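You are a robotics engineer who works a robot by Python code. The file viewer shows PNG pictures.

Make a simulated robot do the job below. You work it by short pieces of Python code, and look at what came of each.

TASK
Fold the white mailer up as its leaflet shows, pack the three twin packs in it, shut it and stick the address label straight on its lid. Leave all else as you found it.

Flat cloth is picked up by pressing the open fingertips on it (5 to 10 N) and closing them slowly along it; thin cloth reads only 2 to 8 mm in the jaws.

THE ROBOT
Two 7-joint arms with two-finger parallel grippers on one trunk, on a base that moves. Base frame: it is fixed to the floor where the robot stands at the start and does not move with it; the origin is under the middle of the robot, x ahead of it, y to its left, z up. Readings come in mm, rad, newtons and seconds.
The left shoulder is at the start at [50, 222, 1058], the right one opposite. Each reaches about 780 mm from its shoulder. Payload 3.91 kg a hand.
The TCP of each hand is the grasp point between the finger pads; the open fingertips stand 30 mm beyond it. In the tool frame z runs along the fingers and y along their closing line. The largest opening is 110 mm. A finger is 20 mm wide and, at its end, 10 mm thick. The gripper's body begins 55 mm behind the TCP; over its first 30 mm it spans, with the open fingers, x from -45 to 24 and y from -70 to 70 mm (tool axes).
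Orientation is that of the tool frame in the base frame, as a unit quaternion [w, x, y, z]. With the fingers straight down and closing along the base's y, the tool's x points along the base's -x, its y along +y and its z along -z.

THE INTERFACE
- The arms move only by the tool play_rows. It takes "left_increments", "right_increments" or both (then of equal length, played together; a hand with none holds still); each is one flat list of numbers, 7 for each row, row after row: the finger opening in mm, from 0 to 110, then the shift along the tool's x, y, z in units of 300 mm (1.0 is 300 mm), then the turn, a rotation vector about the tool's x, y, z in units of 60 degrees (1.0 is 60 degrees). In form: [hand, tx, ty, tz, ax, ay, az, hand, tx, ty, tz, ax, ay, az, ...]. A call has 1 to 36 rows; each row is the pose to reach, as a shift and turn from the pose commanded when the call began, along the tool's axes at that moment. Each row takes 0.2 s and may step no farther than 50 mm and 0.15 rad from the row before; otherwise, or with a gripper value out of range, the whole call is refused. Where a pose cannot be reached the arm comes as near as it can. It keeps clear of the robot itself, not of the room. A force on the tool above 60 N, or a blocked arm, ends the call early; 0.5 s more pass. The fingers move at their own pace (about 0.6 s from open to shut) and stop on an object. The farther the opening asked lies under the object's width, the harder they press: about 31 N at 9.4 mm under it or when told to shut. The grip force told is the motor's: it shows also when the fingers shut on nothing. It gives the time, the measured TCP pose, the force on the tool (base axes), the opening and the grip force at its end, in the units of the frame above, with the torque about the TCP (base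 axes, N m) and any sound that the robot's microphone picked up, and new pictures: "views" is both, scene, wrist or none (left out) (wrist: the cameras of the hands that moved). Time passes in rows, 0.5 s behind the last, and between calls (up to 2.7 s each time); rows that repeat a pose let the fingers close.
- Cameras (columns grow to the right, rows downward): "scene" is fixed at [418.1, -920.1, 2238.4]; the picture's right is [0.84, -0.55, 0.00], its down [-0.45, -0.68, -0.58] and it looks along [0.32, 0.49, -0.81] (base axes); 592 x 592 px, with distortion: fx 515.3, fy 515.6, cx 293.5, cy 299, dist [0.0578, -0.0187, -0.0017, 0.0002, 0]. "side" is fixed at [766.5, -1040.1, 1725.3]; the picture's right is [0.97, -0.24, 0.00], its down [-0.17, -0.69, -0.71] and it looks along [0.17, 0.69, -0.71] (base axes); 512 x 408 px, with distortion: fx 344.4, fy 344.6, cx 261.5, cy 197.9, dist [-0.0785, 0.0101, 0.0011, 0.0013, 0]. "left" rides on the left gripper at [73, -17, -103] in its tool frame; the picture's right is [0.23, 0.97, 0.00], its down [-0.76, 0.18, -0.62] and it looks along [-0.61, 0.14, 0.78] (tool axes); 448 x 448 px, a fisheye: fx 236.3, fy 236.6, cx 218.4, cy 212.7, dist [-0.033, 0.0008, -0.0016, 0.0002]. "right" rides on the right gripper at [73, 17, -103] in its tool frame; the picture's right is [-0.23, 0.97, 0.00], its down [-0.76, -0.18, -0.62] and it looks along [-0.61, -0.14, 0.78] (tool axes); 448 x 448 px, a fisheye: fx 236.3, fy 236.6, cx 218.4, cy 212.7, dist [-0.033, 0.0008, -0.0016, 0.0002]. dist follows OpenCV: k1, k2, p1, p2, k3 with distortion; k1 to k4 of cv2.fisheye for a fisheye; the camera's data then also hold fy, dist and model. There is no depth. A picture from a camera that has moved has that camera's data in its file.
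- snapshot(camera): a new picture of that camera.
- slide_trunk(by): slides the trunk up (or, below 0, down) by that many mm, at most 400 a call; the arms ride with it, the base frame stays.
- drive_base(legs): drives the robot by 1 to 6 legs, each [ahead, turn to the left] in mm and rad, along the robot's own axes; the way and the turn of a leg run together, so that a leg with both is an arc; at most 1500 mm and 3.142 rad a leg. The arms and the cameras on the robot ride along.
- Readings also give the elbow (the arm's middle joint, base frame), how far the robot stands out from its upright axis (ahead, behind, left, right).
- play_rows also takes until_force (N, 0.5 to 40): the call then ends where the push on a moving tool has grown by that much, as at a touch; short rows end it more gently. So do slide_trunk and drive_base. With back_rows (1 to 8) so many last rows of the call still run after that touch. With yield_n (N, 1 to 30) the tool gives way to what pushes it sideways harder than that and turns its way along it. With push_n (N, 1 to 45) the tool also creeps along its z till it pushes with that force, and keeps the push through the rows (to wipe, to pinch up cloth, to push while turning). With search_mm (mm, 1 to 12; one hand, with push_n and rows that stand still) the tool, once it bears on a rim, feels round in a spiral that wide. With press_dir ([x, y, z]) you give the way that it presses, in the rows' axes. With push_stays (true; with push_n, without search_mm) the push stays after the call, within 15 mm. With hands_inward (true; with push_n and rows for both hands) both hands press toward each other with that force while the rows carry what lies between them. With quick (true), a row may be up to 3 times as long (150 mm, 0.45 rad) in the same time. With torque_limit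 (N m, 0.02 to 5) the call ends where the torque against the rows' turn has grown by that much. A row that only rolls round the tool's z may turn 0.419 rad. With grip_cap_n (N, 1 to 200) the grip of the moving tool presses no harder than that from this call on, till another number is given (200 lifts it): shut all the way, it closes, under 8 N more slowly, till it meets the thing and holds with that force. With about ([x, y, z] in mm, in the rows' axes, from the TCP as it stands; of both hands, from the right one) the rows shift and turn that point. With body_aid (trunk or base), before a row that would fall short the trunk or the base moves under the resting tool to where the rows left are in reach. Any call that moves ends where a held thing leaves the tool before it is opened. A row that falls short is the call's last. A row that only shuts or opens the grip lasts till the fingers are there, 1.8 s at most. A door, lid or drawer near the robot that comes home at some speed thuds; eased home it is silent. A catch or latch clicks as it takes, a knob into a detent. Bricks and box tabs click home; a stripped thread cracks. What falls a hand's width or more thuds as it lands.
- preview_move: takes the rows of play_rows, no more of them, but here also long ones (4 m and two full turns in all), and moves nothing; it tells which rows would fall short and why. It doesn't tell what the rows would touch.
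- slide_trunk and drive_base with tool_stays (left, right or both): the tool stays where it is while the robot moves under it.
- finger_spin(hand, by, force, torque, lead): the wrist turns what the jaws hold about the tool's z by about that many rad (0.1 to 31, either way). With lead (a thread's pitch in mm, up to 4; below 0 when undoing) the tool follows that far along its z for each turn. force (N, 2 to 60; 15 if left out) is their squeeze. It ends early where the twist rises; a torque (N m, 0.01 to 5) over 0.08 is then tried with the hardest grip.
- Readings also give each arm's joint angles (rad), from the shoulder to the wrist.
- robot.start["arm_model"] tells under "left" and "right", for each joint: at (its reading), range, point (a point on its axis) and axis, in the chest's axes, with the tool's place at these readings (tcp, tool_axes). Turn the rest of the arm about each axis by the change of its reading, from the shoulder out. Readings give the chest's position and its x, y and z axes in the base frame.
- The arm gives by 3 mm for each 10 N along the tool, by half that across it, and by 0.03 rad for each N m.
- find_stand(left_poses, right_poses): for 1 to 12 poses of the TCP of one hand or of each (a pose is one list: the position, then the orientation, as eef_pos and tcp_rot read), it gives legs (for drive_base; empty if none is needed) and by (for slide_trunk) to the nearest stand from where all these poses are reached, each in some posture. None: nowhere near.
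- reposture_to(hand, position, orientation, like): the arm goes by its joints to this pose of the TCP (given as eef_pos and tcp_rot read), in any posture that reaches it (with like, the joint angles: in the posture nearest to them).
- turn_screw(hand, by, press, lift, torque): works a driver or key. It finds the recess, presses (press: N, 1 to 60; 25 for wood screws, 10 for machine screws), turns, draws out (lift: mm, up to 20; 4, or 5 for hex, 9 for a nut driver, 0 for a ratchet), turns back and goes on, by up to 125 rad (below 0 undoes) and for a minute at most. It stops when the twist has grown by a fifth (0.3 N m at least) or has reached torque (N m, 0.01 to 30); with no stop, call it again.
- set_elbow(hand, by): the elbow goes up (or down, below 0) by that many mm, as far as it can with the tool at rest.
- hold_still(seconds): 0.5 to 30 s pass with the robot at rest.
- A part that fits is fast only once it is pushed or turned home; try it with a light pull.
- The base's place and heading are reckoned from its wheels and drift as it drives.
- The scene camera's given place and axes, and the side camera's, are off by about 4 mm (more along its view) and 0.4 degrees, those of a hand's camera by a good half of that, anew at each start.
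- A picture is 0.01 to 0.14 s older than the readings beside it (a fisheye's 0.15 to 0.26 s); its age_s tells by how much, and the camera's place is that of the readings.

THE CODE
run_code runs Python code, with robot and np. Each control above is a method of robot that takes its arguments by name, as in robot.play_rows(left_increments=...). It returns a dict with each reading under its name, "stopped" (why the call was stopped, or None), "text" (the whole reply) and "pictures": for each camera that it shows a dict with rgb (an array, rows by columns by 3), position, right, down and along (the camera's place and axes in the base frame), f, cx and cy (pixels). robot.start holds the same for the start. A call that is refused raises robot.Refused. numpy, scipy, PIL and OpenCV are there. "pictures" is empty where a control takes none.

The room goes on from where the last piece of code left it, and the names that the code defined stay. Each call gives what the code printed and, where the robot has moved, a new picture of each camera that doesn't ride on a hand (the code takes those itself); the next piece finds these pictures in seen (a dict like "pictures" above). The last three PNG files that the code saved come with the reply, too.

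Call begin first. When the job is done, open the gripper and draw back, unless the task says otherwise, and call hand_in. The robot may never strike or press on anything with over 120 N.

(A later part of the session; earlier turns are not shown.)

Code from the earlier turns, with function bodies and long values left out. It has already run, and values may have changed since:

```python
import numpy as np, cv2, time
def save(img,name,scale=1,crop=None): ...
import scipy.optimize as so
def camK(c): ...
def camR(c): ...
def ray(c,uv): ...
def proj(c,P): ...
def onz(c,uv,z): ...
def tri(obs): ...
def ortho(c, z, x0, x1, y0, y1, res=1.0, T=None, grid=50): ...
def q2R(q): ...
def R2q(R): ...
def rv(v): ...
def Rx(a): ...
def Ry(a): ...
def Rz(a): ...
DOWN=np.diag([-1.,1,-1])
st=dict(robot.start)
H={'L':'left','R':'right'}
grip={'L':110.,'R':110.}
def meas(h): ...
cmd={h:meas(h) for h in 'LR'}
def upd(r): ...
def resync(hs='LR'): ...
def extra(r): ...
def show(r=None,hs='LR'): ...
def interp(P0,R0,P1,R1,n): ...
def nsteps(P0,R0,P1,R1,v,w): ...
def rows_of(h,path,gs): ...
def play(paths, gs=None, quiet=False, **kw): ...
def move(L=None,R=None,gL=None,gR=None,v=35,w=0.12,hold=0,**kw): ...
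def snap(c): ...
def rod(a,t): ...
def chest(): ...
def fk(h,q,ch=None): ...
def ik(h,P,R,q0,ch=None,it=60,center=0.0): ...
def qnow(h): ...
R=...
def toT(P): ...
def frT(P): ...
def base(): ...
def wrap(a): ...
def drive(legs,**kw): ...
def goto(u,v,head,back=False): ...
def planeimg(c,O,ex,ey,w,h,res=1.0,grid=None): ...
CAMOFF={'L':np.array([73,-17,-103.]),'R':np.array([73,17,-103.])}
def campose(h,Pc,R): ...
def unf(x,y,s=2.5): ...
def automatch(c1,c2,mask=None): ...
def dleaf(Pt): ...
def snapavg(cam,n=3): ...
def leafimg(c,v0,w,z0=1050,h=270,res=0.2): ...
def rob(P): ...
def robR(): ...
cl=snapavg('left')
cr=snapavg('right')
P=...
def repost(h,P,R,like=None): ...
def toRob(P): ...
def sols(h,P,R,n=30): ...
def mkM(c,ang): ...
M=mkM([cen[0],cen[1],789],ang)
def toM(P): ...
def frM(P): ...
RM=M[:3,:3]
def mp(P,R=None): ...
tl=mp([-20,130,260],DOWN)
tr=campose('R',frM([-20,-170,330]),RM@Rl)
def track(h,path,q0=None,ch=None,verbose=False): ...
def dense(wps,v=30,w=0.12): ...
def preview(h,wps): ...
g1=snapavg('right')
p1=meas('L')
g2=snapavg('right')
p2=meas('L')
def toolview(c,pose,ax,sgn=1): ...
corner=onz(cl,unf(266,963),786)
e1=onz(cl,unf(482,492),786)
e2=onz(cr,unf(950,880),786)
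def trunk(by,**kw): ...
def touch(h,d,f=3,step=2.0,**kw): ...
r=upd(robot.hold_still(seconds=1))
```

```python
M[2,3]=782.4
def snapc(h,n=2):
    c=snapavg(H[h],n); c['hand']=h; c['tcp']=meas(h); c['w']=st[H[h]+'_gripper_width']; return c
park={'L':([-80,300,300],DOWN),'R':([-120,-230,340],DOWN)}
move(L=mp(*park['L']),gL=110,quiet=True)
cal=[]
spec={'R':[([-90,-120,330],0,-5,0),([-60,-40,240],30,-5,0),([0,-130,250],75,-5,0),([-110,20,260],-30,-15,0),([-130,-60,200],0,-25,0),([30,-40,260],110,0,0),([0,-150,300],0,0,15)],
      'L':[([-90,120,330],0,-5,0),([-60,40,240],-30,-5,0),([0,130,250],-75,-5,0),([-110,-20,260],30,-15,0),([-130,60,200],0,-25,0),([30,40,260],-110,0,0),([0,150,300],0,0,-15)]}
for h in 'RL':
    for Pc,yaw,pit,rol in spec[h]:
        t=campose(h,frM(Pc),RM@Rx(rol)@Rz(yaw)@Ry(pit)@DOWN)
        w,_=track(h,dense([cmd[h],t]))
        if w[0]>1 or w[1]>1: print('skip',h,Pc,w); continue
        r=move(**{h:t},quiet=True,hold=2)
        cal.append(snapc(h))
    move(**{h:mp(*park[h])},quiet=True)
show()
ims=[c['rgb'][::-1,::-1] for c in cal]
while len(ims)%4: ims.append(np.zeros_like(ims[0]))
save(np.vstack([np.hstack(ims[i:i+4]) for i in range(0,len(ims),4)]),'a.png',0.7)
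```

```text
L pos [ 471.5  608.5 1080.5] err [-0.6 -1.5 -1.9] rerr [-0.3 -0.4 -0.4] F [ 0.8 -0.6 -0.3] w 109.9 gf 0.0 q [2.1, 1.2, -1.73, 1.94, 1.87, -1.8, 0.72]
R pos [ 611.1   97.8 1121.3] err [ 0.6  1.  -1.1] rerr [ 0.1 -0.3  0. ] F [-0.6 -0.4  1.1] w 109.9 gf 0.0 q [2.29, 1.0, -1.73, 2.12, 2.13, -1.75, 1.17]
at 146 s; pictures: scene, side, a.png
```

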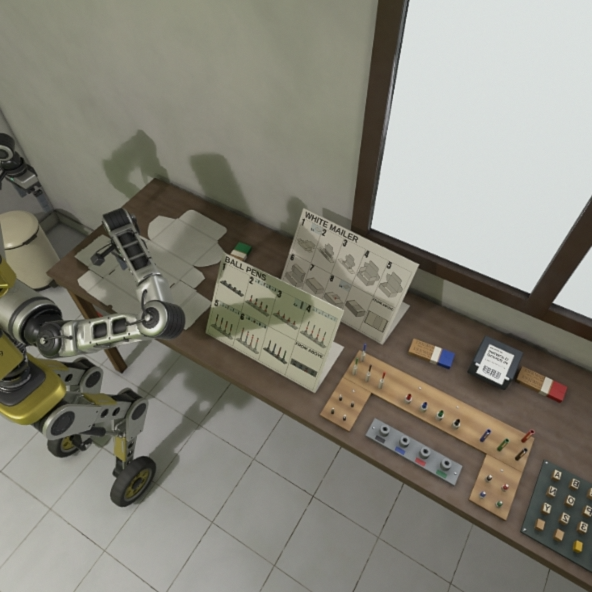

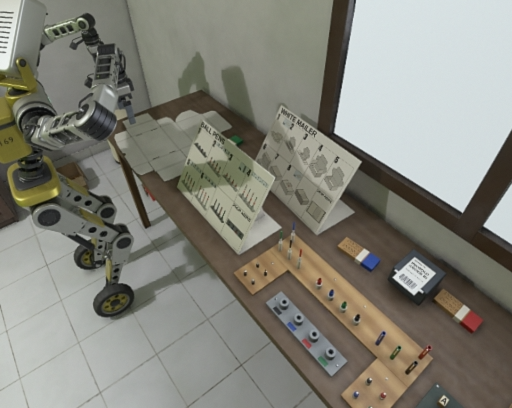

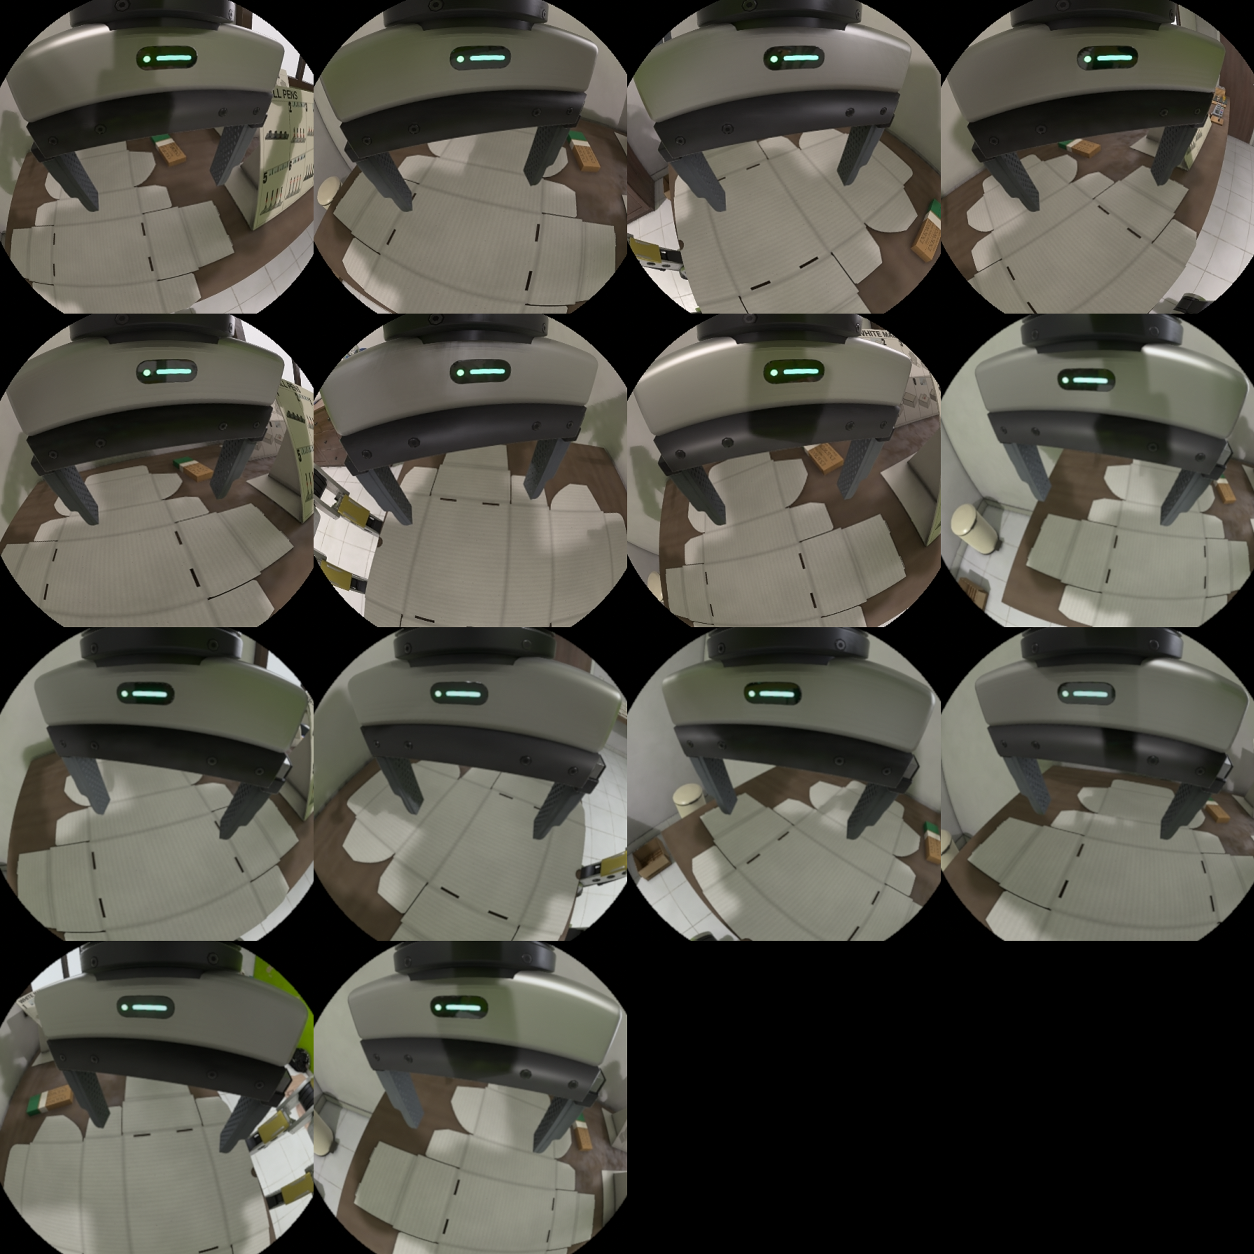

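```python
from scipy.ndimage import map_coordinates, gaussian_filter
def gboxes(w,cam=False,h='R'):
    B=[]
    for s in(1,-1):
        a=w/2
        for (t,z0,z1,x) in((10,3,30,10),(13.5,-42,3,10),(15,-55,-42,14)):
            y0,y1=sorted((s*a,s*(a+t))); B.append((np.array([-x,y0,z0]),np.array([x,y1,z1])))
    B+=[(np.array([-24,-56,-105]),np.array([24,56,-55])),(np.array([-45,-17,-97]),np.array([-24,17,-58])),(np.array([-35,-35,-230]),np.array([35,35,-105]))]
    if cam:
        y=CAMOFF[h][1]; B+=[(np.array([66,y-20,-135]),np.array([102,y+20,-95])),(np.array([30,y-15,-133]),np.array([75,y+15,-113]))]
    return B
def occl_boxes(O,Pts,pose,B,pad=2.0):
    P,R=pose; o=(O-P)@R; d=(Pts-O)@R; hit=np.zeros(len(Pts),bool)
    with np.errstate(divide='ignore',invalid='ignore'):
        for lo,hi in B:
            t0=(lo-pad-o)/d;t1=(hi+pad-o)/d; a=np.minimum(t0,t1).max(1);b=np.maximum(t0,t1).min(1)
            hit|=(a<b)&(b>0)&(a<1)
    return hit
CORR={'L':np.zeros(6),'R':np.zeros(6)}
def corr(c,x=None):
    if 'raw' in c: c=c['raw']
    x=CORR[c['hand']] if x is None else x
    d=dict(c); Rc=camR(c); d['position']=np.array(c['position'])+Rc.T@x[:3]; Rn=rv(np.radians(x[3:])).T@Rc
    d['right'],d['down'],d['along']=Rn; d['raw']=c; return d
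def valid(c,Pw):
    uv=proj(c,Pw); ok=(uv>6).all(1)&(uv<np.array(c['rgb'].shape[1::-1])-7).all(1)
    if c['model']=='fisheye':
        ok&=np.hypot(uv[:,0]-c['cx'],uv[:,1]-c['cy'])<236
        ok&=~occl_boxes(np.array(c['position']),Pw,c['tcp'],gboxes(c['w']),3)
    return uv,ok
def gray(c): 
    return gaussian_filter(np.log(c['rgb'][...,1].astype(float)+15),0.6)
def edge_search(g,uv,n,rng_,sign=0,lin=False):
    ts=np.arange(-rng_,rng_+.01,0.25); X=uv[:,None,:]+ts[None,:,None]*n[:,None,:]; tn=np.c_[-n[:,1],n[:,0]][:,None,:]
    pr=np.mean([map_coordinates(g,[(X+k*tn)[...,1],(X+k*tn)[...,0]],order=1,mode='nearest') for k in(-1,0,1)],0)
    if lin: m=np.exp(pr); d=np.gradient(m,0.25,axis=1)/m.mean(1,keepdims=True)
    else: d=np.gradient(pr,0.25,axis=1)
    d=gaussian_filter(d,(0,2)); d=np.abs(d) if sign==0 else d*sign
    i=d.argmax(1); return ts[i],d[np.arange(len(i)),i],(i>0)&(i<len(ts)-1)
segs0=np.array([[-150,20,-150,105],[-147.5,115,-145.3,150],[-143,159,-134,175],[-126,180,-82,180],[-70,200,-67,266],[-18,272,18,272],[67,266,70,200],[82,180,126,180],[134,175,143,159],[145.3,150,146.5,135],[218,171,256,171],[265,163,281,110],[297,99,340,99],[361,75,361,0]],float)*1.01
def segpts(par,k,s,ts):
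    a=segs0[k,:2];b=segs0[k,2:];d=(b-a)/np.linalg.norm(b-a);n=np.array([-d[1],d[0]])
    p=a+np.outer(ts,b-a)+np.outer(par[2*k]*(1-ts)+par[2*k+1]*ts,n)
    return np.c_[p[:,0],p[:,1]*s,np.zeros(len(ts))],np.array([n[0],n[1]*s,0])
NS=len(segs0); x=np.zeros(12+3+2*NS+2+1)
def unp(x): return {'L':x[:6],'R':x[6:12]},M@mkM([x[12],x[13],x[-1]],x[14]),x[15:15+2*NS],x[-3:-1]
def tw(T,P): return P@T[:3,:3].T+T[:3,3]
G=[gray(c) for c in cal]
for it,rg in enumerate((9,6,3,2.5,2.5)):
    cc,T,par,sl=unp(x); obs=[];sobs=[]
    for i,c0 in enumerate(cal):
        c=corr(c0,cc[c0['hand']])
        for k in range(NS):
            for s in(1,-1):
                if k<3 and (s<0 or k==0): continue
                ts=np.linspace(0,1,6); p_,n=segpts(par,k,s,ts); uv,ok=valid(c,tw(T,p_)); 
                u2=proj(c,tw(T,segpts(par,k,s,ts+.02)[0]))-uv; nn=np.c_[-u2[:,1],u2[:,0]];nn/=np.linalg.norm(nn,axis=1)[:,None]
                nn*=np.sign(((proj(c,tw(T,p_+n))-uv)*nn).sum(1))[:,None]
                t,stg,o2=edge_search(G[i],uv,nn,rg,-1,True); ok&=o2&(stg>0.12)
                if ok.any(): obs.append((i,k,s,ts[ok],(uv+nn*t[:,None])[ok],nn[ok]))
        for sx in(1,-1):
            for sy in(1,-1):
                pp=np.array([[sx*(38.5+sl[0]+e),sy*(108.5+sl[1]),-1] for e in(0,-22,22)]);uv,ok=valid(c,tw(T,pp))
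                if not ok.all(): continue
                im=planeimg(c,tw(T,pp[:1])[0]-T[:3,0]*24-T[:3,1]*10,T[:3,0],T[:3,1],48,20,0.25)[...,1].astype(float)
                bg=np.median(im,0,keepdims=True); wgt=np.clip(1-im/bg-0.15,0,None)
                if wgt.max()<0.15: continue
                px=np.clip(wgt.sum(0)/np.percentile(wgt.sum(0),75),0,0.6);cx=(px*np.arange(len(px))).sum()/px.sum()*.25-24; cy=(wgt.sum(1)*np.arange(len(wgt))).sum()/wgt.sum()*.25-10
                sobs.append((i,sx,sy,proj(c,tw(T,pp[:1]+[cx,cy,0]))[0]))
    def res(x,split=False):
        cc,T,par,sl=unp(x); cs=[corr(c,cc[c['hand']]) for c in cal]; r=[]
        for i,k,s,ts,uv,nn in obs: r.append(((proj(cs[i],tw(T,segpts(par,k,s,ts)[0]))-uv)*nn).sum(1))
        r2=[2*(proj(cs[i],tw(T,np.array([[sx*(38.5+sl[0]),sy*(108.5+sl[1]),-1]])))[0]-uv) for i,sx,sy,uv in sobs]
        if split: return np.concatenate(r),np.concatenate(r2)/2
        return np.r_[np.concatenate(r),np.concatenate(r2),x[:12]/np.tile([3,3,3,.3,.3,.3],2),par/10,x[-1]*0.3]
    x=so.least_squares(res,x,loss='soft_l1',max_nfev=6).x; a,b=res(x,True); print(it,len(a),np.median(np.abs(a)),a.std(),len(b),b.std())
cc,T,par,sl=unp(x); print({k:np.round(v,2).tolist() for k,v in cc.items()},x[12:15],x[-1],sl+[38.5,108.5])
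for k in range(NS): print(segpts(par,k,1,np.array([0,1.]))[0][:,:2].ravel())
```

```text
0 901 0.27070523247176365 0.5042287039893949 90 0.6737299502013081
1 896 0.26056354170998747 0.46732268095021035 90 0.6784470360755013
2 896 0.2525505220184523 0.4680486073067119 90 0.6816185831861483
3 894 0.2523275590137559 0.46887214754449413 90 0.6810114987557663
4 895 0.2518649485195768 0.4686771190312177 90 0.6797063641281564
{'L': [1.77, 0.72, 0.81, -0.15, -0.07, 0.01], 'R': [-2.65, -0.18, 2.76, 0.05, 0.42, 0.12]} [5.1 1.4 0.2] 0.8394164314086617 [ 38.9 109.3]
[-151.5   20.2 -151.5  106. ]
[-150.1  116.2 -147.2  151.5]
[-144.8  160.8 -136.   177.1]
[-127.3  182.2  -82.8  181.9]
[-70.7 202.  -68.  268.7]
[-18.2 275.6  18.2 275.3]
[ 67.9 268.7  70.2 202. ]
[ 82.8 181.5 127.3 181.5]
[135.1 176.6 143.5 160.1]
[145.7 151.4 146.7 136.3]
[220.2 172.5 258.6 172.2]
[265.9 164.1 284.4 111.3]
[300.   99.1 343.4  98.7]
[364.7  75.8 363.    0. ]
at 146 s; pictures: none, as the robot has not moved
```

```python
CORR={k:v.copy() for k,v in cc.items()}
M=T.copy(); M[2,3]=782.4; RM=M[:3,:3]; M0=M.copy()
def snapc(h,n=2):
    c=snapavg(H[h],n); c['hand']=h; c['tcp']=meas(h); c['w']=st[H[h]+'_gripper_width']
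    o='L' if h=='R' else 'R'; c['other']=(meas(o),st[H[o]+'_gripper_width'],o)
    return corr(c)
cal=[corr(c) for c in cal]
def mosaic(cs,x0,x1,y0,y1,res,sym=False):
    xs=np.arange(x1,x0,-res); ys=np.arange(y1,y0,-res); X,Y=np.meshgrid(xs,ys,indexing='ij'); acc=0;ww=1e-12
    for c in cs:
      for s in((1,-1) if sym else (1,)):
        P=frM(np.c_[X.ravel(),s*Y.ravel(),np.full(X.size,0.5)]); uv,ok=valid(c,P); uv=uv.astype(np.float32)
        im=cv2.remap(c['rgb'][...,1].astype(np.float32),uv[:,0].reshape(X.shape),uv[:,1].reshape(X.shape),cv2.INTER_CUBIC)
        w=gaussian_filter(ok.reshape(X.shape).astype(float),4)**4*ok.reshape(X.shape)*(300/np.linalg.norm(P-c['position'],axis=1)).reshape(X.shape)**4
        acc=acc+im/np.percentile(im[w>0],70)*w if (w>0).any() else acc; ww=ww+w
    return acc/ww,xs,ys
mo,xs,ys=mosaic([c for c in cal if c['hand']=='R'],-165,375,60,290,0.5,True)
from scipy.signal import find_peaks
def prof(v,ax):
    d=gaussian_filter(v,10)-gaussian_filter(v,1); pk,_=find_peaks(d,prominence=0.015); return [(float(ax[i]),round(d[i],3)) for i in pk]
print('x creases',prof(mo[:,(ys>65)&(ys<95)].mean(1),xs))
for a,b in((-15,15),(-130,-90),(90,130),(200,260)): print('y creases',a,b,prof(mo[(xs>a)&(xs<b)].mean(0),ys))
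im=np.repeat(np.clip((mo-0.3)/0.8*255,0,255).astype(np.uint8)[...,None],3,2); im=cv2.resize(im,None,fx=1.3,fy=1.3)
for x_ in range(-150,375,25):
    cv2.putText(im,str(x_),(0,int((375-x_)*2.6)+4),0,.4,(255,255,0),1)
    for y_ in range(75,290,25): cv2.drawMarker(im,(int((290-y_)*2.6),int((375-x_)*2.6)),(255,0,0),cv2.MARKER_CROSS,5,1)
for y_ in range(75,290,25): cv2.putText(im,str(y_),(int((290-y_)*2.6)-10,10),0,.4,(255,255,0),1)
save(im,'a.png')
```

```text
x creases [(369.0, np.float64(0.119)), (323.5, np.float64(0.002)), (294.0, np.float64(0.044)), (177.0, np.float64(0.003)), (150.5, np.float64(0.055)), (106.0, np.float64(0.004)), (73.5, np.float64(0.052)), (-50.5, np.float64(0.003)), (-73.5, np.float64(0.053)), (-108.5, np.float64(0.008)), (-150.0, np.float64(0.091)), (-159.0, np.float64(0.016))]
y creases -15 15 [(278.0, np.float64(0.201)), (259.0, np.float64(0.009)), (251.5, np.float64(0.008)), (244.0, np.float64(0.011)), (236.0, np.float64(0.011)), (228.5, np.float64(0.01)), (221.5, np.float64(0.013)), (213.5, np.float64(0.01)), (200.0, np.float64(0.035)), (193.0, np.float64(0.046)), (178.5, np.float64(0.008)), (171.0, np.float64(0.009)), (163.5, np.float64(0.01)), (156.0, np.float64(0.01)), (148.0, np.float64(0.007)), (140.5, np.float64(0.01)), (133.0, np.float64(0.009)), (115.5, np.float64(0.056)), (96.0, np.float64(0.007)), (81.0, np.float64(0.008)), (73.0, np.float64(0.009))]
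y creases -130 -90 [(184.0, np.float64(0.263)), (168.0, np.float64(0.02)), (160.0, np.float64(0.014)), (152.5, np.float64(0.012)), (145.0, np.float64(0.012)), (137.0, np.float64(0.011)), (129.5, np.float64(0.005)), (112.5, np.float64(0.058))]
y creases 90 130 [(184.0, np.float64(0.228)), (162.5, np.float64(0.008)), (155.0, np.float64(0.008)), (147.5, np.float64(0.008)), (139.5, np.float64(0.006)), (132.0, np.float64(0.008)), (111.5, np.float64(0.059)), (95.5, np.float64(0.009)), (88.0, np.float64(0.007)), (80.5, np.float64(0.009)), (72.5, np.float64(0.007)), (65.0, np.float64(0.01))]
y creases 200 260 [(272.0, np.float64(0.017)), (244.5, np.float64(0.01)), (199.0, np.float64(0.028)), (174.5, np.float64(0.163)), (154.0, np.float64(0.008)), (103.0, np.float64(0.052)), (79.0, np.float64(0.006))]
at 146 s; pictures: a.png
```

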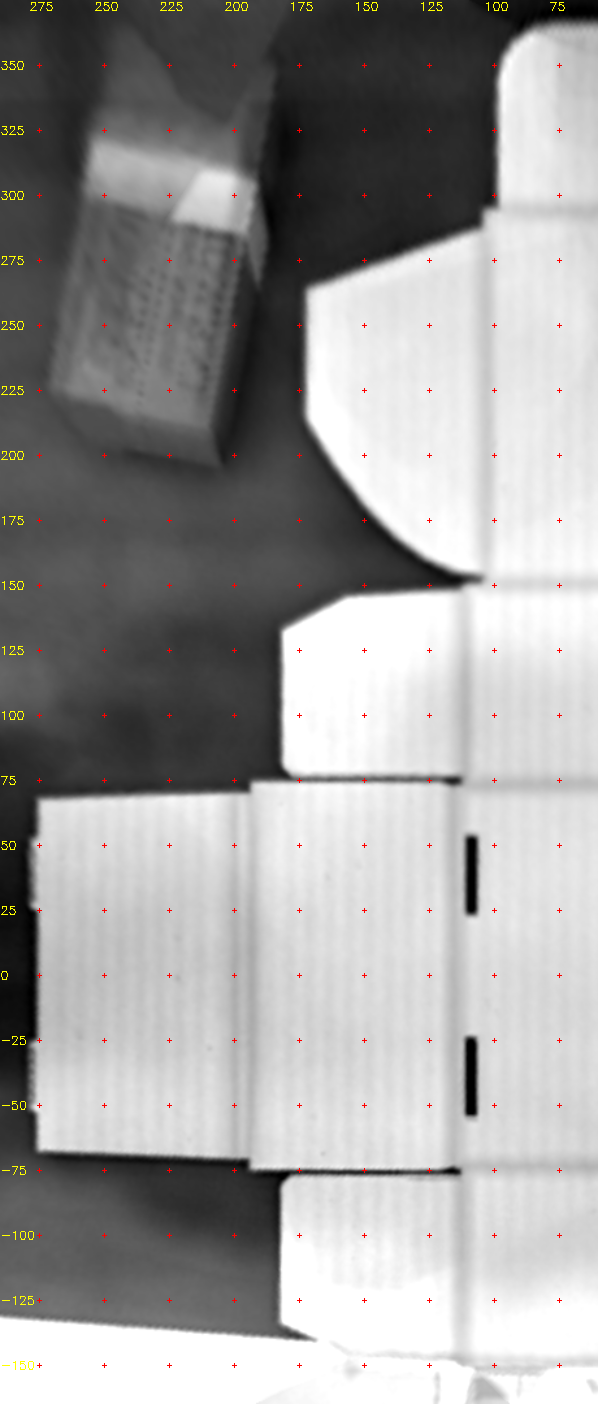

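```python
from matplotlib.path import Path as MPath
```

```text
Traceback (most recent call last):
  File "code29", line 2, in <module>
    from matplotlib.path import Path as MPath
ModuleNotFoundError: No module named 'matplotlib'
at 146 s; pictures: none, as the robot has not moved
```

```python
def mirp(p): return [(x,-y) for x,y in p][::-1]
PAN={}
def addp(n,par,hp,hd,poly): PAN[n]=dict(par=par,hp=None if hp is None else np.array([*hp,-1.1]),hd=None if hd is None else np.array(hd,float),poly=np.array(poly,float))
addp('base',None,None,None,[(-73.5,-115.3),(73.5,-115.3),(73.5,115.3),(-73.5,115.3)])
addp('F','base',(-73.5,0),(0,1,0),[(-73.5,-112),(-73.5,112),(-151,112),(-151,10),(-141,5),(-141,-5),(-151,-10),(-151,-112)])
addp('B','base',(73.5,0),(0,-1,0),[(73.5,-112),(150.5,-112),(150.5,112),(73.5,112)])
addp('lid','B',(150.5,0),(0,-1,0),[(150.5,-103.5),(294,-103.5),(294,103.5),(150.5,103.5)])
addp('flap','lid',(294,0),(0,-1,0),[(294,-99),(347,-99),(360,-93),(365,-80),(365,80),(360,93),(347,99),(294,99)])
for s,S in((1,'L'),(-1,'R')):
    f=(lambda p:p) if s>0 else mirp
    addp('eF'+S,'F',(0,112*s),(s,0,0),f([(-76.5,112),(-76.5,182),(-133,182),(-146,157),(-149,112)]))
    addp('eB'+S,'B',(0,112*s),(s,0,0),f([(76.5,112),(149,112),(146,157),(133,182),(76.5,182)]))
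    addp('o'+S,'base',(0,115.3*s),(s,0,0),f([(-74.5,115.3),(74.5,115.3),(74.5,193),(-74.5,193)]))
    addp('s'+S,'o'+S,(0,193*s),(s,0,0),f([(-70.5,193),(70.5,193),(70.5,199.5),(-70.5,199.5)]))
    addp('i'+S,'s'+S,(0,199.5*s),(s,0,0),f([(-70.5,199.5),(70.5,199.5),(67.7,276),(-67.7,276)]))
    addp('w'+S,'lid',(0,103.5*s),(s,0,0),f([(153,103.5),(287,103.5),(264,172.5),(213,172.5),(192,160),(174,145),(160,126)]))
ANG={k:0. for k in PAN if k!='base'}
def panT(ang,Mx=None):
    T={'base':M if Mx is None else Mx}
    for n,p in PAN.items():
        if n=='base': continue
        A=np.eye(4);A[:3,:3]=rod(p['hd'],np.radians(ang[n]));A[:3,3]=p['hp']-A[:3,:3]@p['hp'];T[n]=T[p['par']]@A
    return T
def inpoly(poly,p):
    ins=np.zeros(len(p),bool)
    for a,b in zip(poly,np.roll(poly,-1,0)):
        if a[1]!=b[1]: ins^=((a[1]>p[:,1])!=(b[1]>p[:,1]))&(p[:,0]<(b[0]-a[0])*(p[:,1]-a[1])/(b[1]-a[1])+a[0])
    return ins
def occl_pan(O,Pw,T,skip):
    hit=np.zeros(len(Pw),bool);L=np.linalg.norm(Pw-O,axis=1)
    for n,p in PAN.items():
        if n in skip: continue
        o=(O-T[n][:3,3])@T[n][:3,:3];d=(Pw-O)@T[n][:3,:3]
        with np.errstate(divide='ignore',invalid='ignore'): t=(-1.1-o[2])/d[:,2]
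        hit|=(t>0)&(t<1-3.5/L)&inpoly(p['poly'],(o+d*np.nan_to_num(t)[:,None])[:,:2])
    return hit
EDG=[]
for n,p in PAN.items():
    for a,b in zip(p['poly'],np.roll(p['poly'],-1,0)):
        L=np.linalg.norm(b-a);k=max(1,int(L/7));ts=(np.arange(k)+.5)/k;pts=np.c_[a+np.outer(ts,b-a),np.full(k,-1.1)];d=np.r_[(b-a)/L,0]
        cre=n=='base' or any(abs(np.cross(pts[0]-q['hp'],q['hd'])[2])<0.6 and abs(d@q['hd'])>.99 for m,q in PAN.items() if m!='base' and (m==n or q['par']==n))
        EDG.append((n,pts,d,cre))
for sx in(1,-1):
    for sy in(1,-1): EDG.append(('base',np.array([[sx*x_,sy*109.2,-1] for x_ in(27,33,39,45,51)],float),np.array([1.,0,0]),'slot'))
def visible(c,Pw,T,n):
    uv,ok=valid(c,Pw);O=np.array(c['position'],float); ok&=~occl_pan(O,Pw,T,(n,))
    if 'other' in c: ok&=~occl_boxes(O,Pw,c['other'][0],gboxes(c['other'][1],True,c['other'][2]),4)
    return uv,ok
def overlay(c,s=2.2,draw=True,crop=True,gain=True):
    im=c['rgb']
    if gain: im=np.clip((im/ max(120,np.percentile(im[:260],97)))**1.1*245,0,255).astype(np.uint8)
    im=cv2.resize(im,None,fx=s,fy=s,interpolation=cv2.INTER_CUBIC);T=panT(ANG)
    if draw:
      for n,pts,d,cre in EDG:
        uv,ok=visible(c,tw(T[n],pts),T,n)
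        for u in uv[ok]: cv2.circle(im,tuple(np.round((u+.5)*s-.5).astype(int).tolist()),1,(0,90,255) if cre else (255,0,0),-1)
    if c['model']=='fisheye':
        if crop: im=im[:int(275*s)]
        im=im[::-1,::-1]
    return np.ascontiguousarray(im)
def fit(cs,free=(),pose=True,rgs=(8,5,3,2),use=None,verbose=True):
    global M,RM
    Gs=[gray(c) for c in cs]; free=list(free)
    for rg in rgs:
        T=panT(ANG);obs=[]
        for c,g in zip(cs,Gs):
            for n,pts,d,cre in EDG:
                if use is not None and n not in use: continue
                if cre is True: continue
                Pw=tw(T[n],pts);uv,ok=visible(c,Pw,T,n)
                if not ok.any(): continue
                u2=proj(c,tw(T[n],pts+d))-uv;nn=np.c_[-u2[:,1],u2[:,0]];nn/=np.linalg.norm(nn,axis=1)[:,None]+1e-9
                if cre=='slot':
                    ts=np.arange(-rg-1,rg+1.01,.25);X=uv[:,None]+ts[None,:,None]*nn[:,None];pr=map_coordinates(g,[X[...,1],X[...,0]],order=3,mode='nearest')
                    i=pr.argmin(1);t=ts[i];ok&=(i>0)&(i<len(ts)-1)&(np.minimum(pr[:,0],pr[:,-1])-pr.min(1)>0.12);w=np.full(len(t),1.5)
                else:
                    t,sg,o2=edge_search(g,uv,nn,rg,0,True);ok&=o2&(sg>0.025);w=np.clip(sg/0.15,0.3,1)
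                if ok.any(): obs.append((c,n,pts[ok],(uv+nn*t[:,None])[ok],nn[ok],w[ok]))
        def un(x):
            a=dict(ANG)
            for i,k in enumerate(free): a[k]+=x[3+i]
            return a,M@mkM([x[0],x[1],0],x[2]) if pose else M
        def res(x):
            T=panT(*un(x));return np.r_[np.concatenate([((proj(c,tw(T[n],p))-uv)*nn).sum(1)*w for c,n,p,uv,nn,w in obs]),x*0.05]
        sol=so.least_squares(res,np.zeros(3+len(free)),loss='cauchy',f_scale=max(0.6,rg/4),max_nfev=8)
        a,M=un(sol.x);ANG.update(a);RM=M[:3,:3]
    if verbose:
        D=np.linalg.inv(M0)@M; print('fit n',len(sol.fun),'med',round(np.median(np.abs(sol.fun)),2),'pose vs M0',D[:2,3],round(np.degrees(np.arctan2(D[1,0],D[0,0])),2),{k:round(ANG[k],1) for k in free})
t0=time.time();fit([cal[0],cal[7]],['oL','oR']);print(time.time()-t0)
save(np.vstack([overlay(cal[0]),overlay(cal[7])]),'a.png')
M=M0.copy();RM=M[:3,:3];ANG={k:0. for k in ANG}
# table edges
def tabedge(c,a,b):
    P=frM(np.linspace(a,b,25));uv,ok=valid(c,P);u2=np.gradient(uv,axis=0);nn=np.c_[-u2[:,1],u2[:,0]];nn/=np.linalg.norm(nn,axis=1)[:,None]
    t,sg,o2=edge_search(gray(c),uv,nn,8,0,True);ok&=o2&(sg>.1)
    return toM(onz(c,(uv+nn*t[:,None])[ok],780)) if ok.sum()>2 else np.zeros((0,3))
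fr=np.vstack([tabedge(cal[0],[-138,-200,-2],[-125,-400,-2]),tabedge(cal[7],[-166,200,-2],[-172,290,-2])]);lf=tabedge(cal[7],[-160,296,-2],[290,330,-2])
kf=np.polyfit(fr[:,1],fr[:,0],1);kl=np.polyfit(lf[:,0],lf[:,1],1);print(kf.tolist(),kl.tolist(),np.degrees(np.arctan([-kf[0],kl[0]])))
```

```text
fit n 424 med 0.32 pose vs M0 [1.1 0.2] -0.11 {'oL': np.float64(0.5), 'oR': np.float64(0.7)}
2.506922960281372
[-0.07281777249399313, -153.1625105895508] [0.06819405099919153, 313.95102780319644] [4.2 3.9]
at 146 s; pictures: a.png
```

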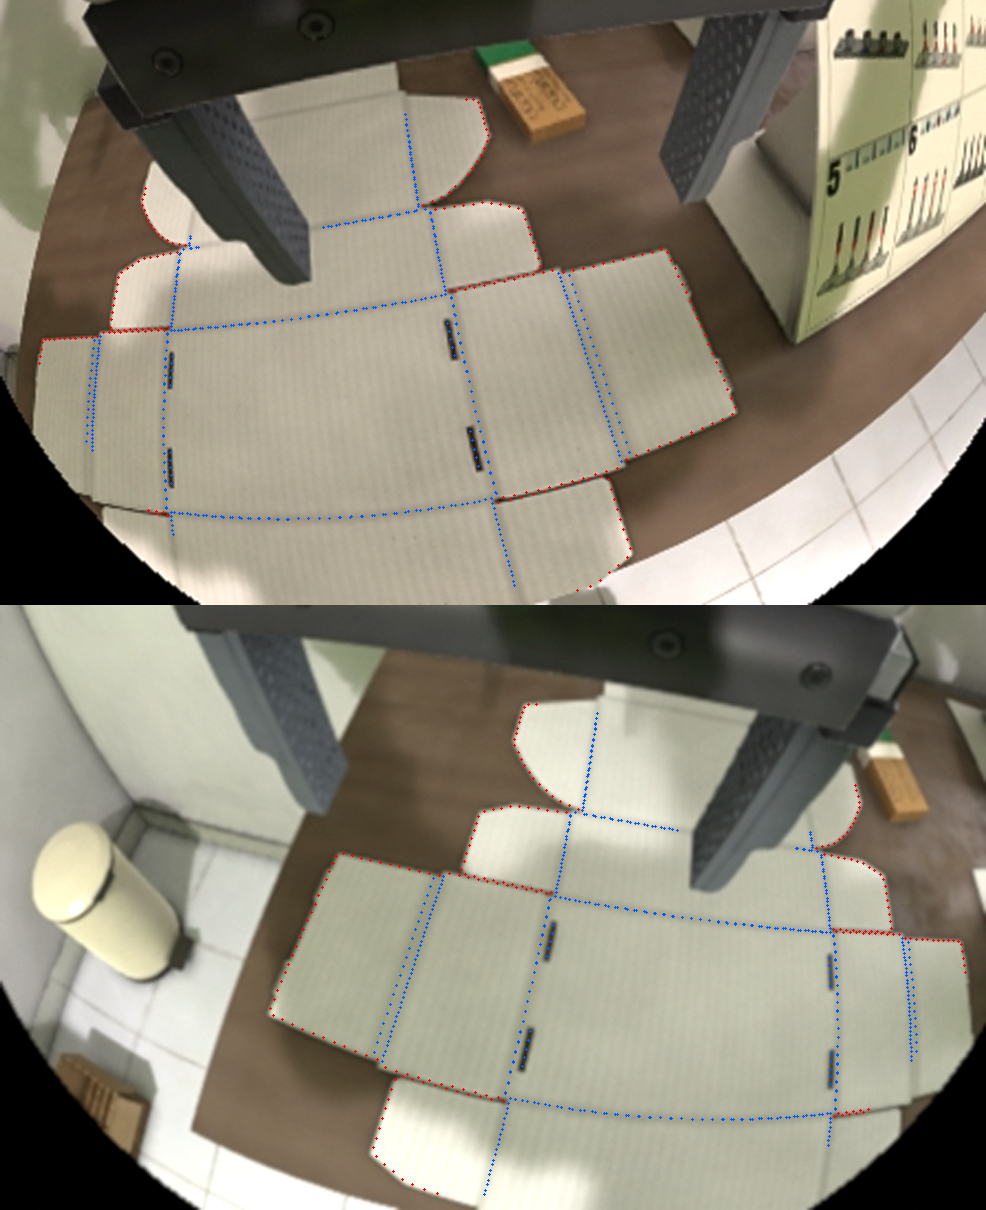

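```python
W=M0@mkM([-175.2,302,-2.4],4.05)
def toW(P): return (np.array(P,float)-W[:3,3])@W[:3,:3]
def frW(P): return np.array(P,float)@W[:3,:3].T+W[:3,3]
def where():
    D=np.linalg.inv(W)@M;b=base();print('box in W',D[:2,3],round(np.degrees(np.arctan2(D[1,0],D[0,0])),2),'robot in W',toW([b[0],b[1],0])[:2],round(np.degrees(b[2]-np.arctan2(W[1,0],W[0,0])),1),'robot in M',toM([b[0],b[1],0])[:2])
where()
print('floor box',toT(onz(p['left'],(365,60),0)),'brush',toT(onz(p['left'],(290,137),0)),'leg',toT(onz(p['left'],(258,108),0)),'bin',toT(onz(p['left'],(375,140),0)))
def still(hs,n=2,**kw): return play({h:[cmd[h]]*n for h in hs},**kw)
move(L=mp([50,0,120],DOWN),gL=90,quiet=True)
move(L=mp([50,0,38],DOWN),quiet=True,v=20)
r=touch('L',[0,0,-12],f=3,step=1.0); print(toM(meas('L')[0]))
r=still('L',4,push_n=8); print(toM(meas('L')[0]))
P,R=cmd['L']; p0=meas('L')[0]
r=play({'L':interp(P,R,P+RM@[-20,15,0],R,6)},push_n=8); print(toM(meas('L')[0]))
d=meas('L')[0]-p0; d[2]=0; M=M.copy(); M[:3,3]+=d; where()
cr=snapc('R');cl=snapc('L'); fit([cr,cl],rgs=(12,8,5,3,2)); where()
save(np.vstack([overlay(cr),overlay(cl)]),'a.png')
```

```text
box in W [ 153.4 -313.6] -4.05 robot in W [-296.1 -311.3] -2.5 robot in M [-448.6  -29.5]
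Traceback (most recent call last):
  File "code31", line 8, in <module>
    print('floor box',toT(onz(p['left'],(365,60),0)),'brush',toT(onz(p['left'],(290,137),0)),'leg',toT(onz(p['left'],(258,108),0)),'bin',toT(onz(p['left'],(375,140),0)))
                              ~^^^^^^^^
KeyError: 'left'
at 146 s; pictures: none, as the robot has not moved
```

```python
L0=robot.start['pictures']['left']
print('floor box',toT(onz(L0,(365,60),0)),'brush',toT(onz(L0,(290,137),0)),'leg',toT(onz(L0,(258,108),0)),'bin',toT(onz(L0,(375,140),0)))
def still(hs,n=2,**kw): return play({h:[cmd[h]]*n for h in hs},**kw)
move(L=mp([50,0,120],DOWN),gL=90,quiet=True)
move(L=mp([50,0,38],DOWN),quiet=True,v=20)
r=touch('L',[0,0,-12],f=3,step=1.0); print(toM(meas('L')[0]))
r=still('L',4,push_n=8); print(toM(meas('L')[0]))
P,R=cmd['L']; p0=meas('L')[0]
r=play({'L':interp(P,R,P+RM@[-20,15,0],R,6)},push_n=8); print(toM(meas('L')[0]))
d=meas('L')[0]-p0; d[2]=0; M=M.copy(); M[:3,3]+=d; where()
cr=snapc('R');cl=snapc('L'); fit([cr,cl],rgs=(12,8,5,3,2)); where()
save(np.vstack([overlay(cr),overlay(cl)]),'a.png')
```

```text
floor box [-173.9  625.2    0. ] brush [222.7 173.9   0. ] leg [53.  32.6  0. ] bin [283.1 701.4   0. ]
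L pos [699.5 372.7 813.9] err [ 0.8 -0.7  5.5] rerr [-0.1 -0.  -0.2] F [ 0.7 -0.6  0.2] w 89.8 gf 0.0 q [1.45, 0.1, -1.89, 1.11, 1.61, -1.22, 1.0]
   stop: stopped in row 11 (left hand): the force on the tool changed by as much as was asked; the commanded pose now lies on the row's line, as far along as the tool got | 
[50.5 -1.  31.5]
L pos [699.5 372.6 813.6] err [ 0.  -0.1 -0.3] rerr [0.1 0.  0.2] F [-1.1  0.1  8.3] w 89.9 gf 0.3 q [1.45, 0.09, -1.89, 1.11, 1.61, -1.23, 1.0]
   stop: None | 
[50.5 -1.1 31.2]
L pos [677.8 377.7 813.4] err [ 2.2 -2.3 -0.2] rerr [ 0.1 -0.7 -0.4] F [ 3.9 -0.5  9.2] w 89.9 gf 0.0 q [1.47, 0.18, -1.9, 1.26, 1.57, -1.2, 1.08]
   stop: None | 
[31.7 11.  31. ]
box in W [ 135.6 -300.2] -4.05 robot in W [-296.1 -311.3] -2.5 robot in M [-429.8  -41.6]
fit n 308 med 0.47 pose vs M0 [-10.1   6.6] -0.14 {}
box in W [ 143.8 -306.3] -4.19 robot in W [-296.1 -311.3] -2.5 robot in M [-438.4  -37.2]
at 156 s; pictures: scene, side, a.png
```

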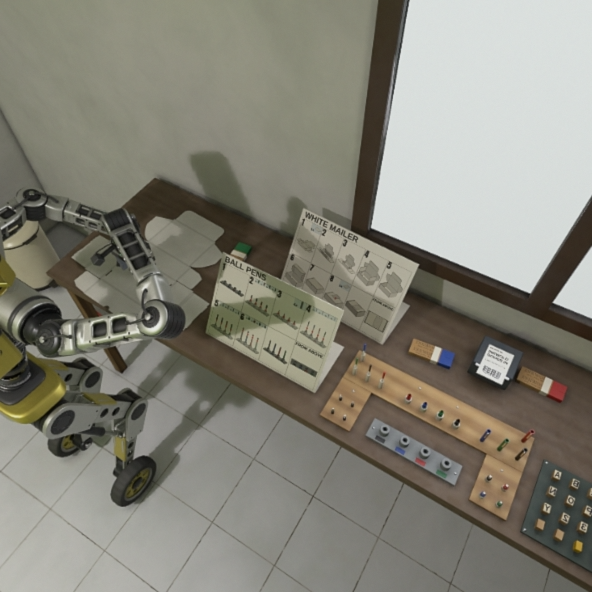

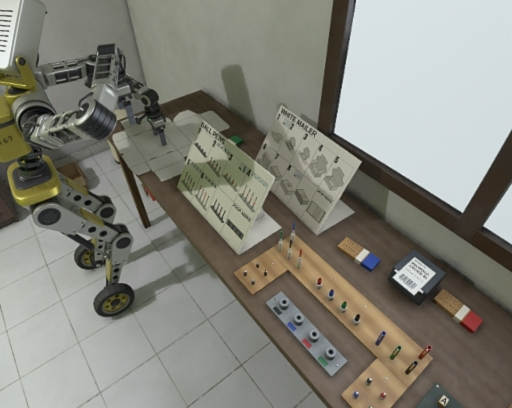

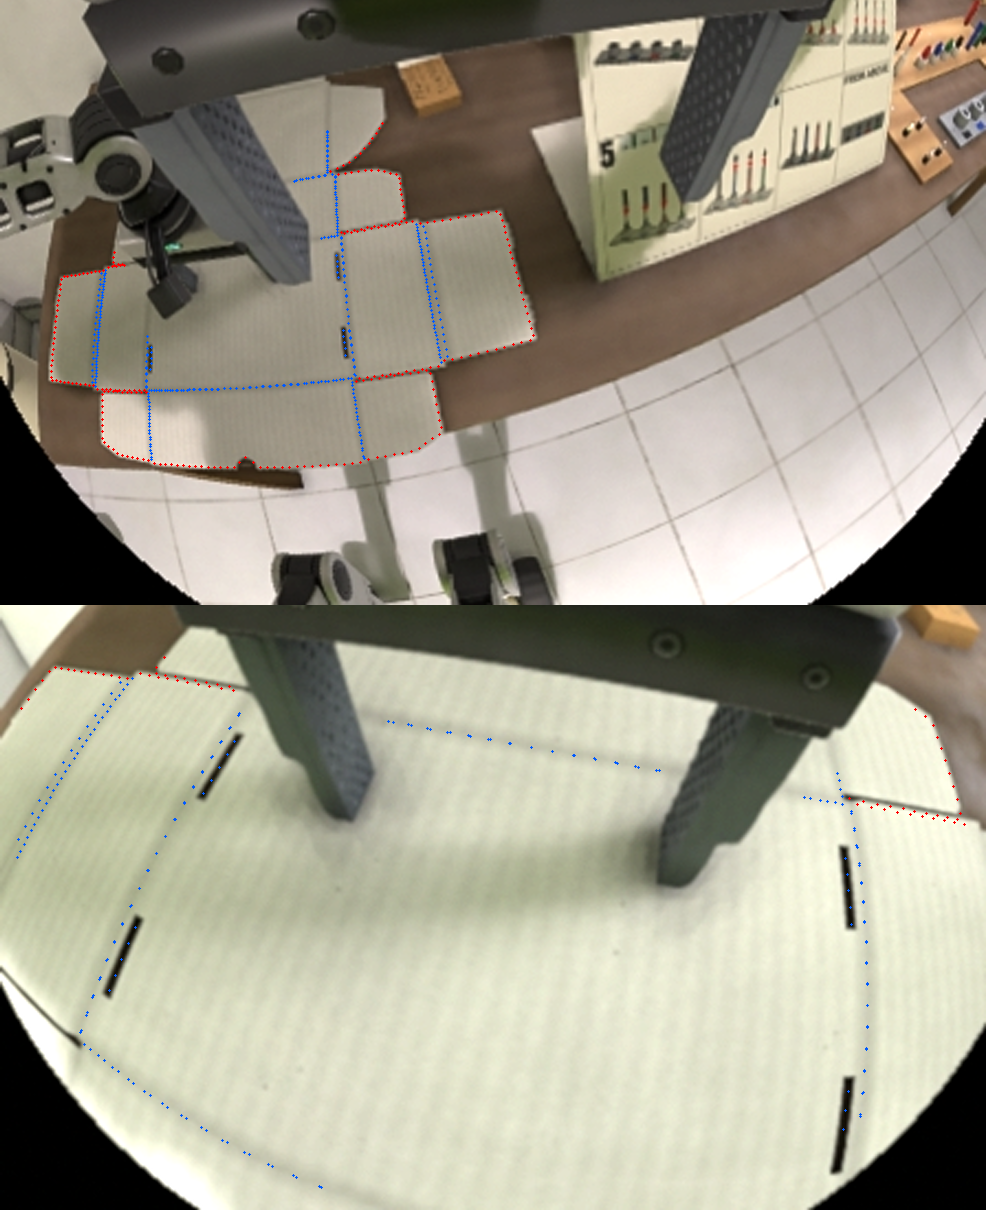

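```python
r=still('L',4,push_n=15); print(toW(meas('L')[0]),base())
P,R=cmd['L']; p0=meas('L')[0]
r=play({'L':interp(P,R,P+W[:3,:3]@[-8,25,0],R,12)+[(P+W[:3,:3]@[-8,25,0],R)]*2},push_n=15); print(toW(meas('L')[0]),base())
d=meas('L')[0]-p0; d[2]=0; M=M.copy(); M[:3,3]+=d*0.8; 
cr=snapc('R');cl=snapc('L'); fit([cr,cl],rgs=(12,8,5,3,2)); where()
```

```text
L pos [677.8 377.7 813.3] err [ 0.   0.  -0.1] rerr [ 0.  -0.1 -0. ] F [ 4.3 -0.8 15.6] w 89.9 gf 0.0 q [1.47, 0.18, -1.9, 1.26, 1.57, -1.2, 1.08]
   stop: None | 
[ 185.9 -304.9   33.3] [239.1 178.    0.4]
L pos [661.6 395.6 812.5] err [ 1.2 -1.8 -0.8] rerr [-0.1  0.1 -0. ] F [ 3.8 -4.8 14.2] w 89.6 gf 0.0 q [1.48, 0.26, -1.91, 1.37, 1.54, -1.2, 1.1]
   stop: None | 
[ 178.2 -282.    32.5] [239.1 178.    0.4]
fit n 297 med 0.48 pose vs M0 [-17.   17.3] -0.16 {}
box in W [ 137.7 -295.2] -4.21 robot in W [-296.1 -311.3] -2.5 robot in M [-431.5  -47.9]
at 160 s; pictures: scene, side
```

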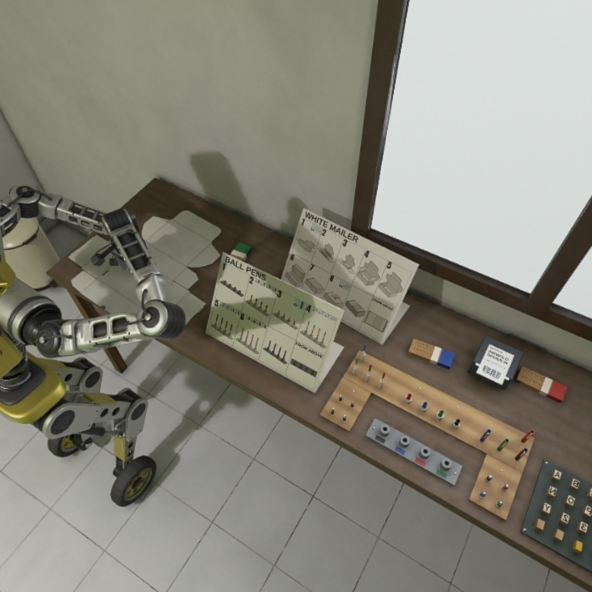

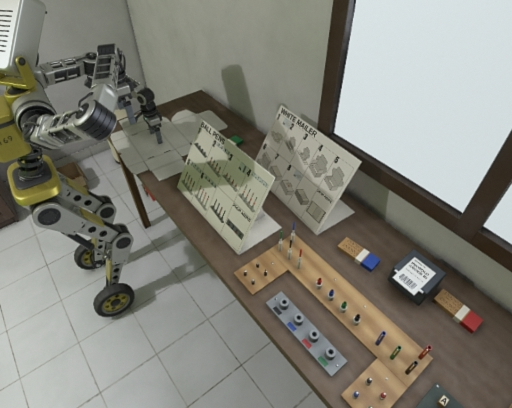

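```python
def drag(h,dW,dang=0,f=8,step=5):
    global M,RM
    P,R=cmd[h]; p0=meas(h)[0]; t=(P+W[:3,:3]@[dW[0],dW[1],0],Rz(dang)@R)
    r=play({h:interp(P,R,*t,nsteps(P,R,*t,step,0.02))+[t]*2},push_n=f)
    d=meas(h)[0]-p0; d[2]=0; M=M.copy(); M[:3,3]+=d*0.55; RM=M[:3,:3]
drag('L',[-58,0],7)
cr=snapc('R');cl=snapc('L'); fit([cr,cl],rgs=(12,8,5,3,2)); where()
move(L=(cmd['L'][0]+[0,0,30],None),quiet=True,v=15)
move(L=mp([-60,150,220],DOWN),quiet=True)
cr=snapc('R');cl=snapc('L'); fit([cr,cl],['F']); where()
save(np.vstack([overlay(cr),overlay(cl)]),'a.png')
```

```text
L pos [605.  375.4 813.2] err [-3.5  3.1  0.7] rerr [0.2 0.  0.1] F [4.  1.6 9.5] w 90.2 gf 0.0 q [1.49, 0.34, -1.93, 1.64, 1.44, -1.2, 1.44]
   stop: None | 
fit n 267 med 0.49 pose vs M0 [-44.   16.7] 1.52 {}
box in W [ 110.7 -293.9] -2.53 robot in W [-296.1 -311.2] -2.5 robot in M [-405.6  -35.2]
fit n 456 med 0.48 pose vs M0 [-44.4  16.5] 1.44 {'F': np.float64(1.1)}
box in W [ 110.3 -294. ] -2.61 robot in W [-296.1 -311.3] -2.5 robot in M [-405.2  -35.8]
at 166 s; pictures: scene, side, a.png
```

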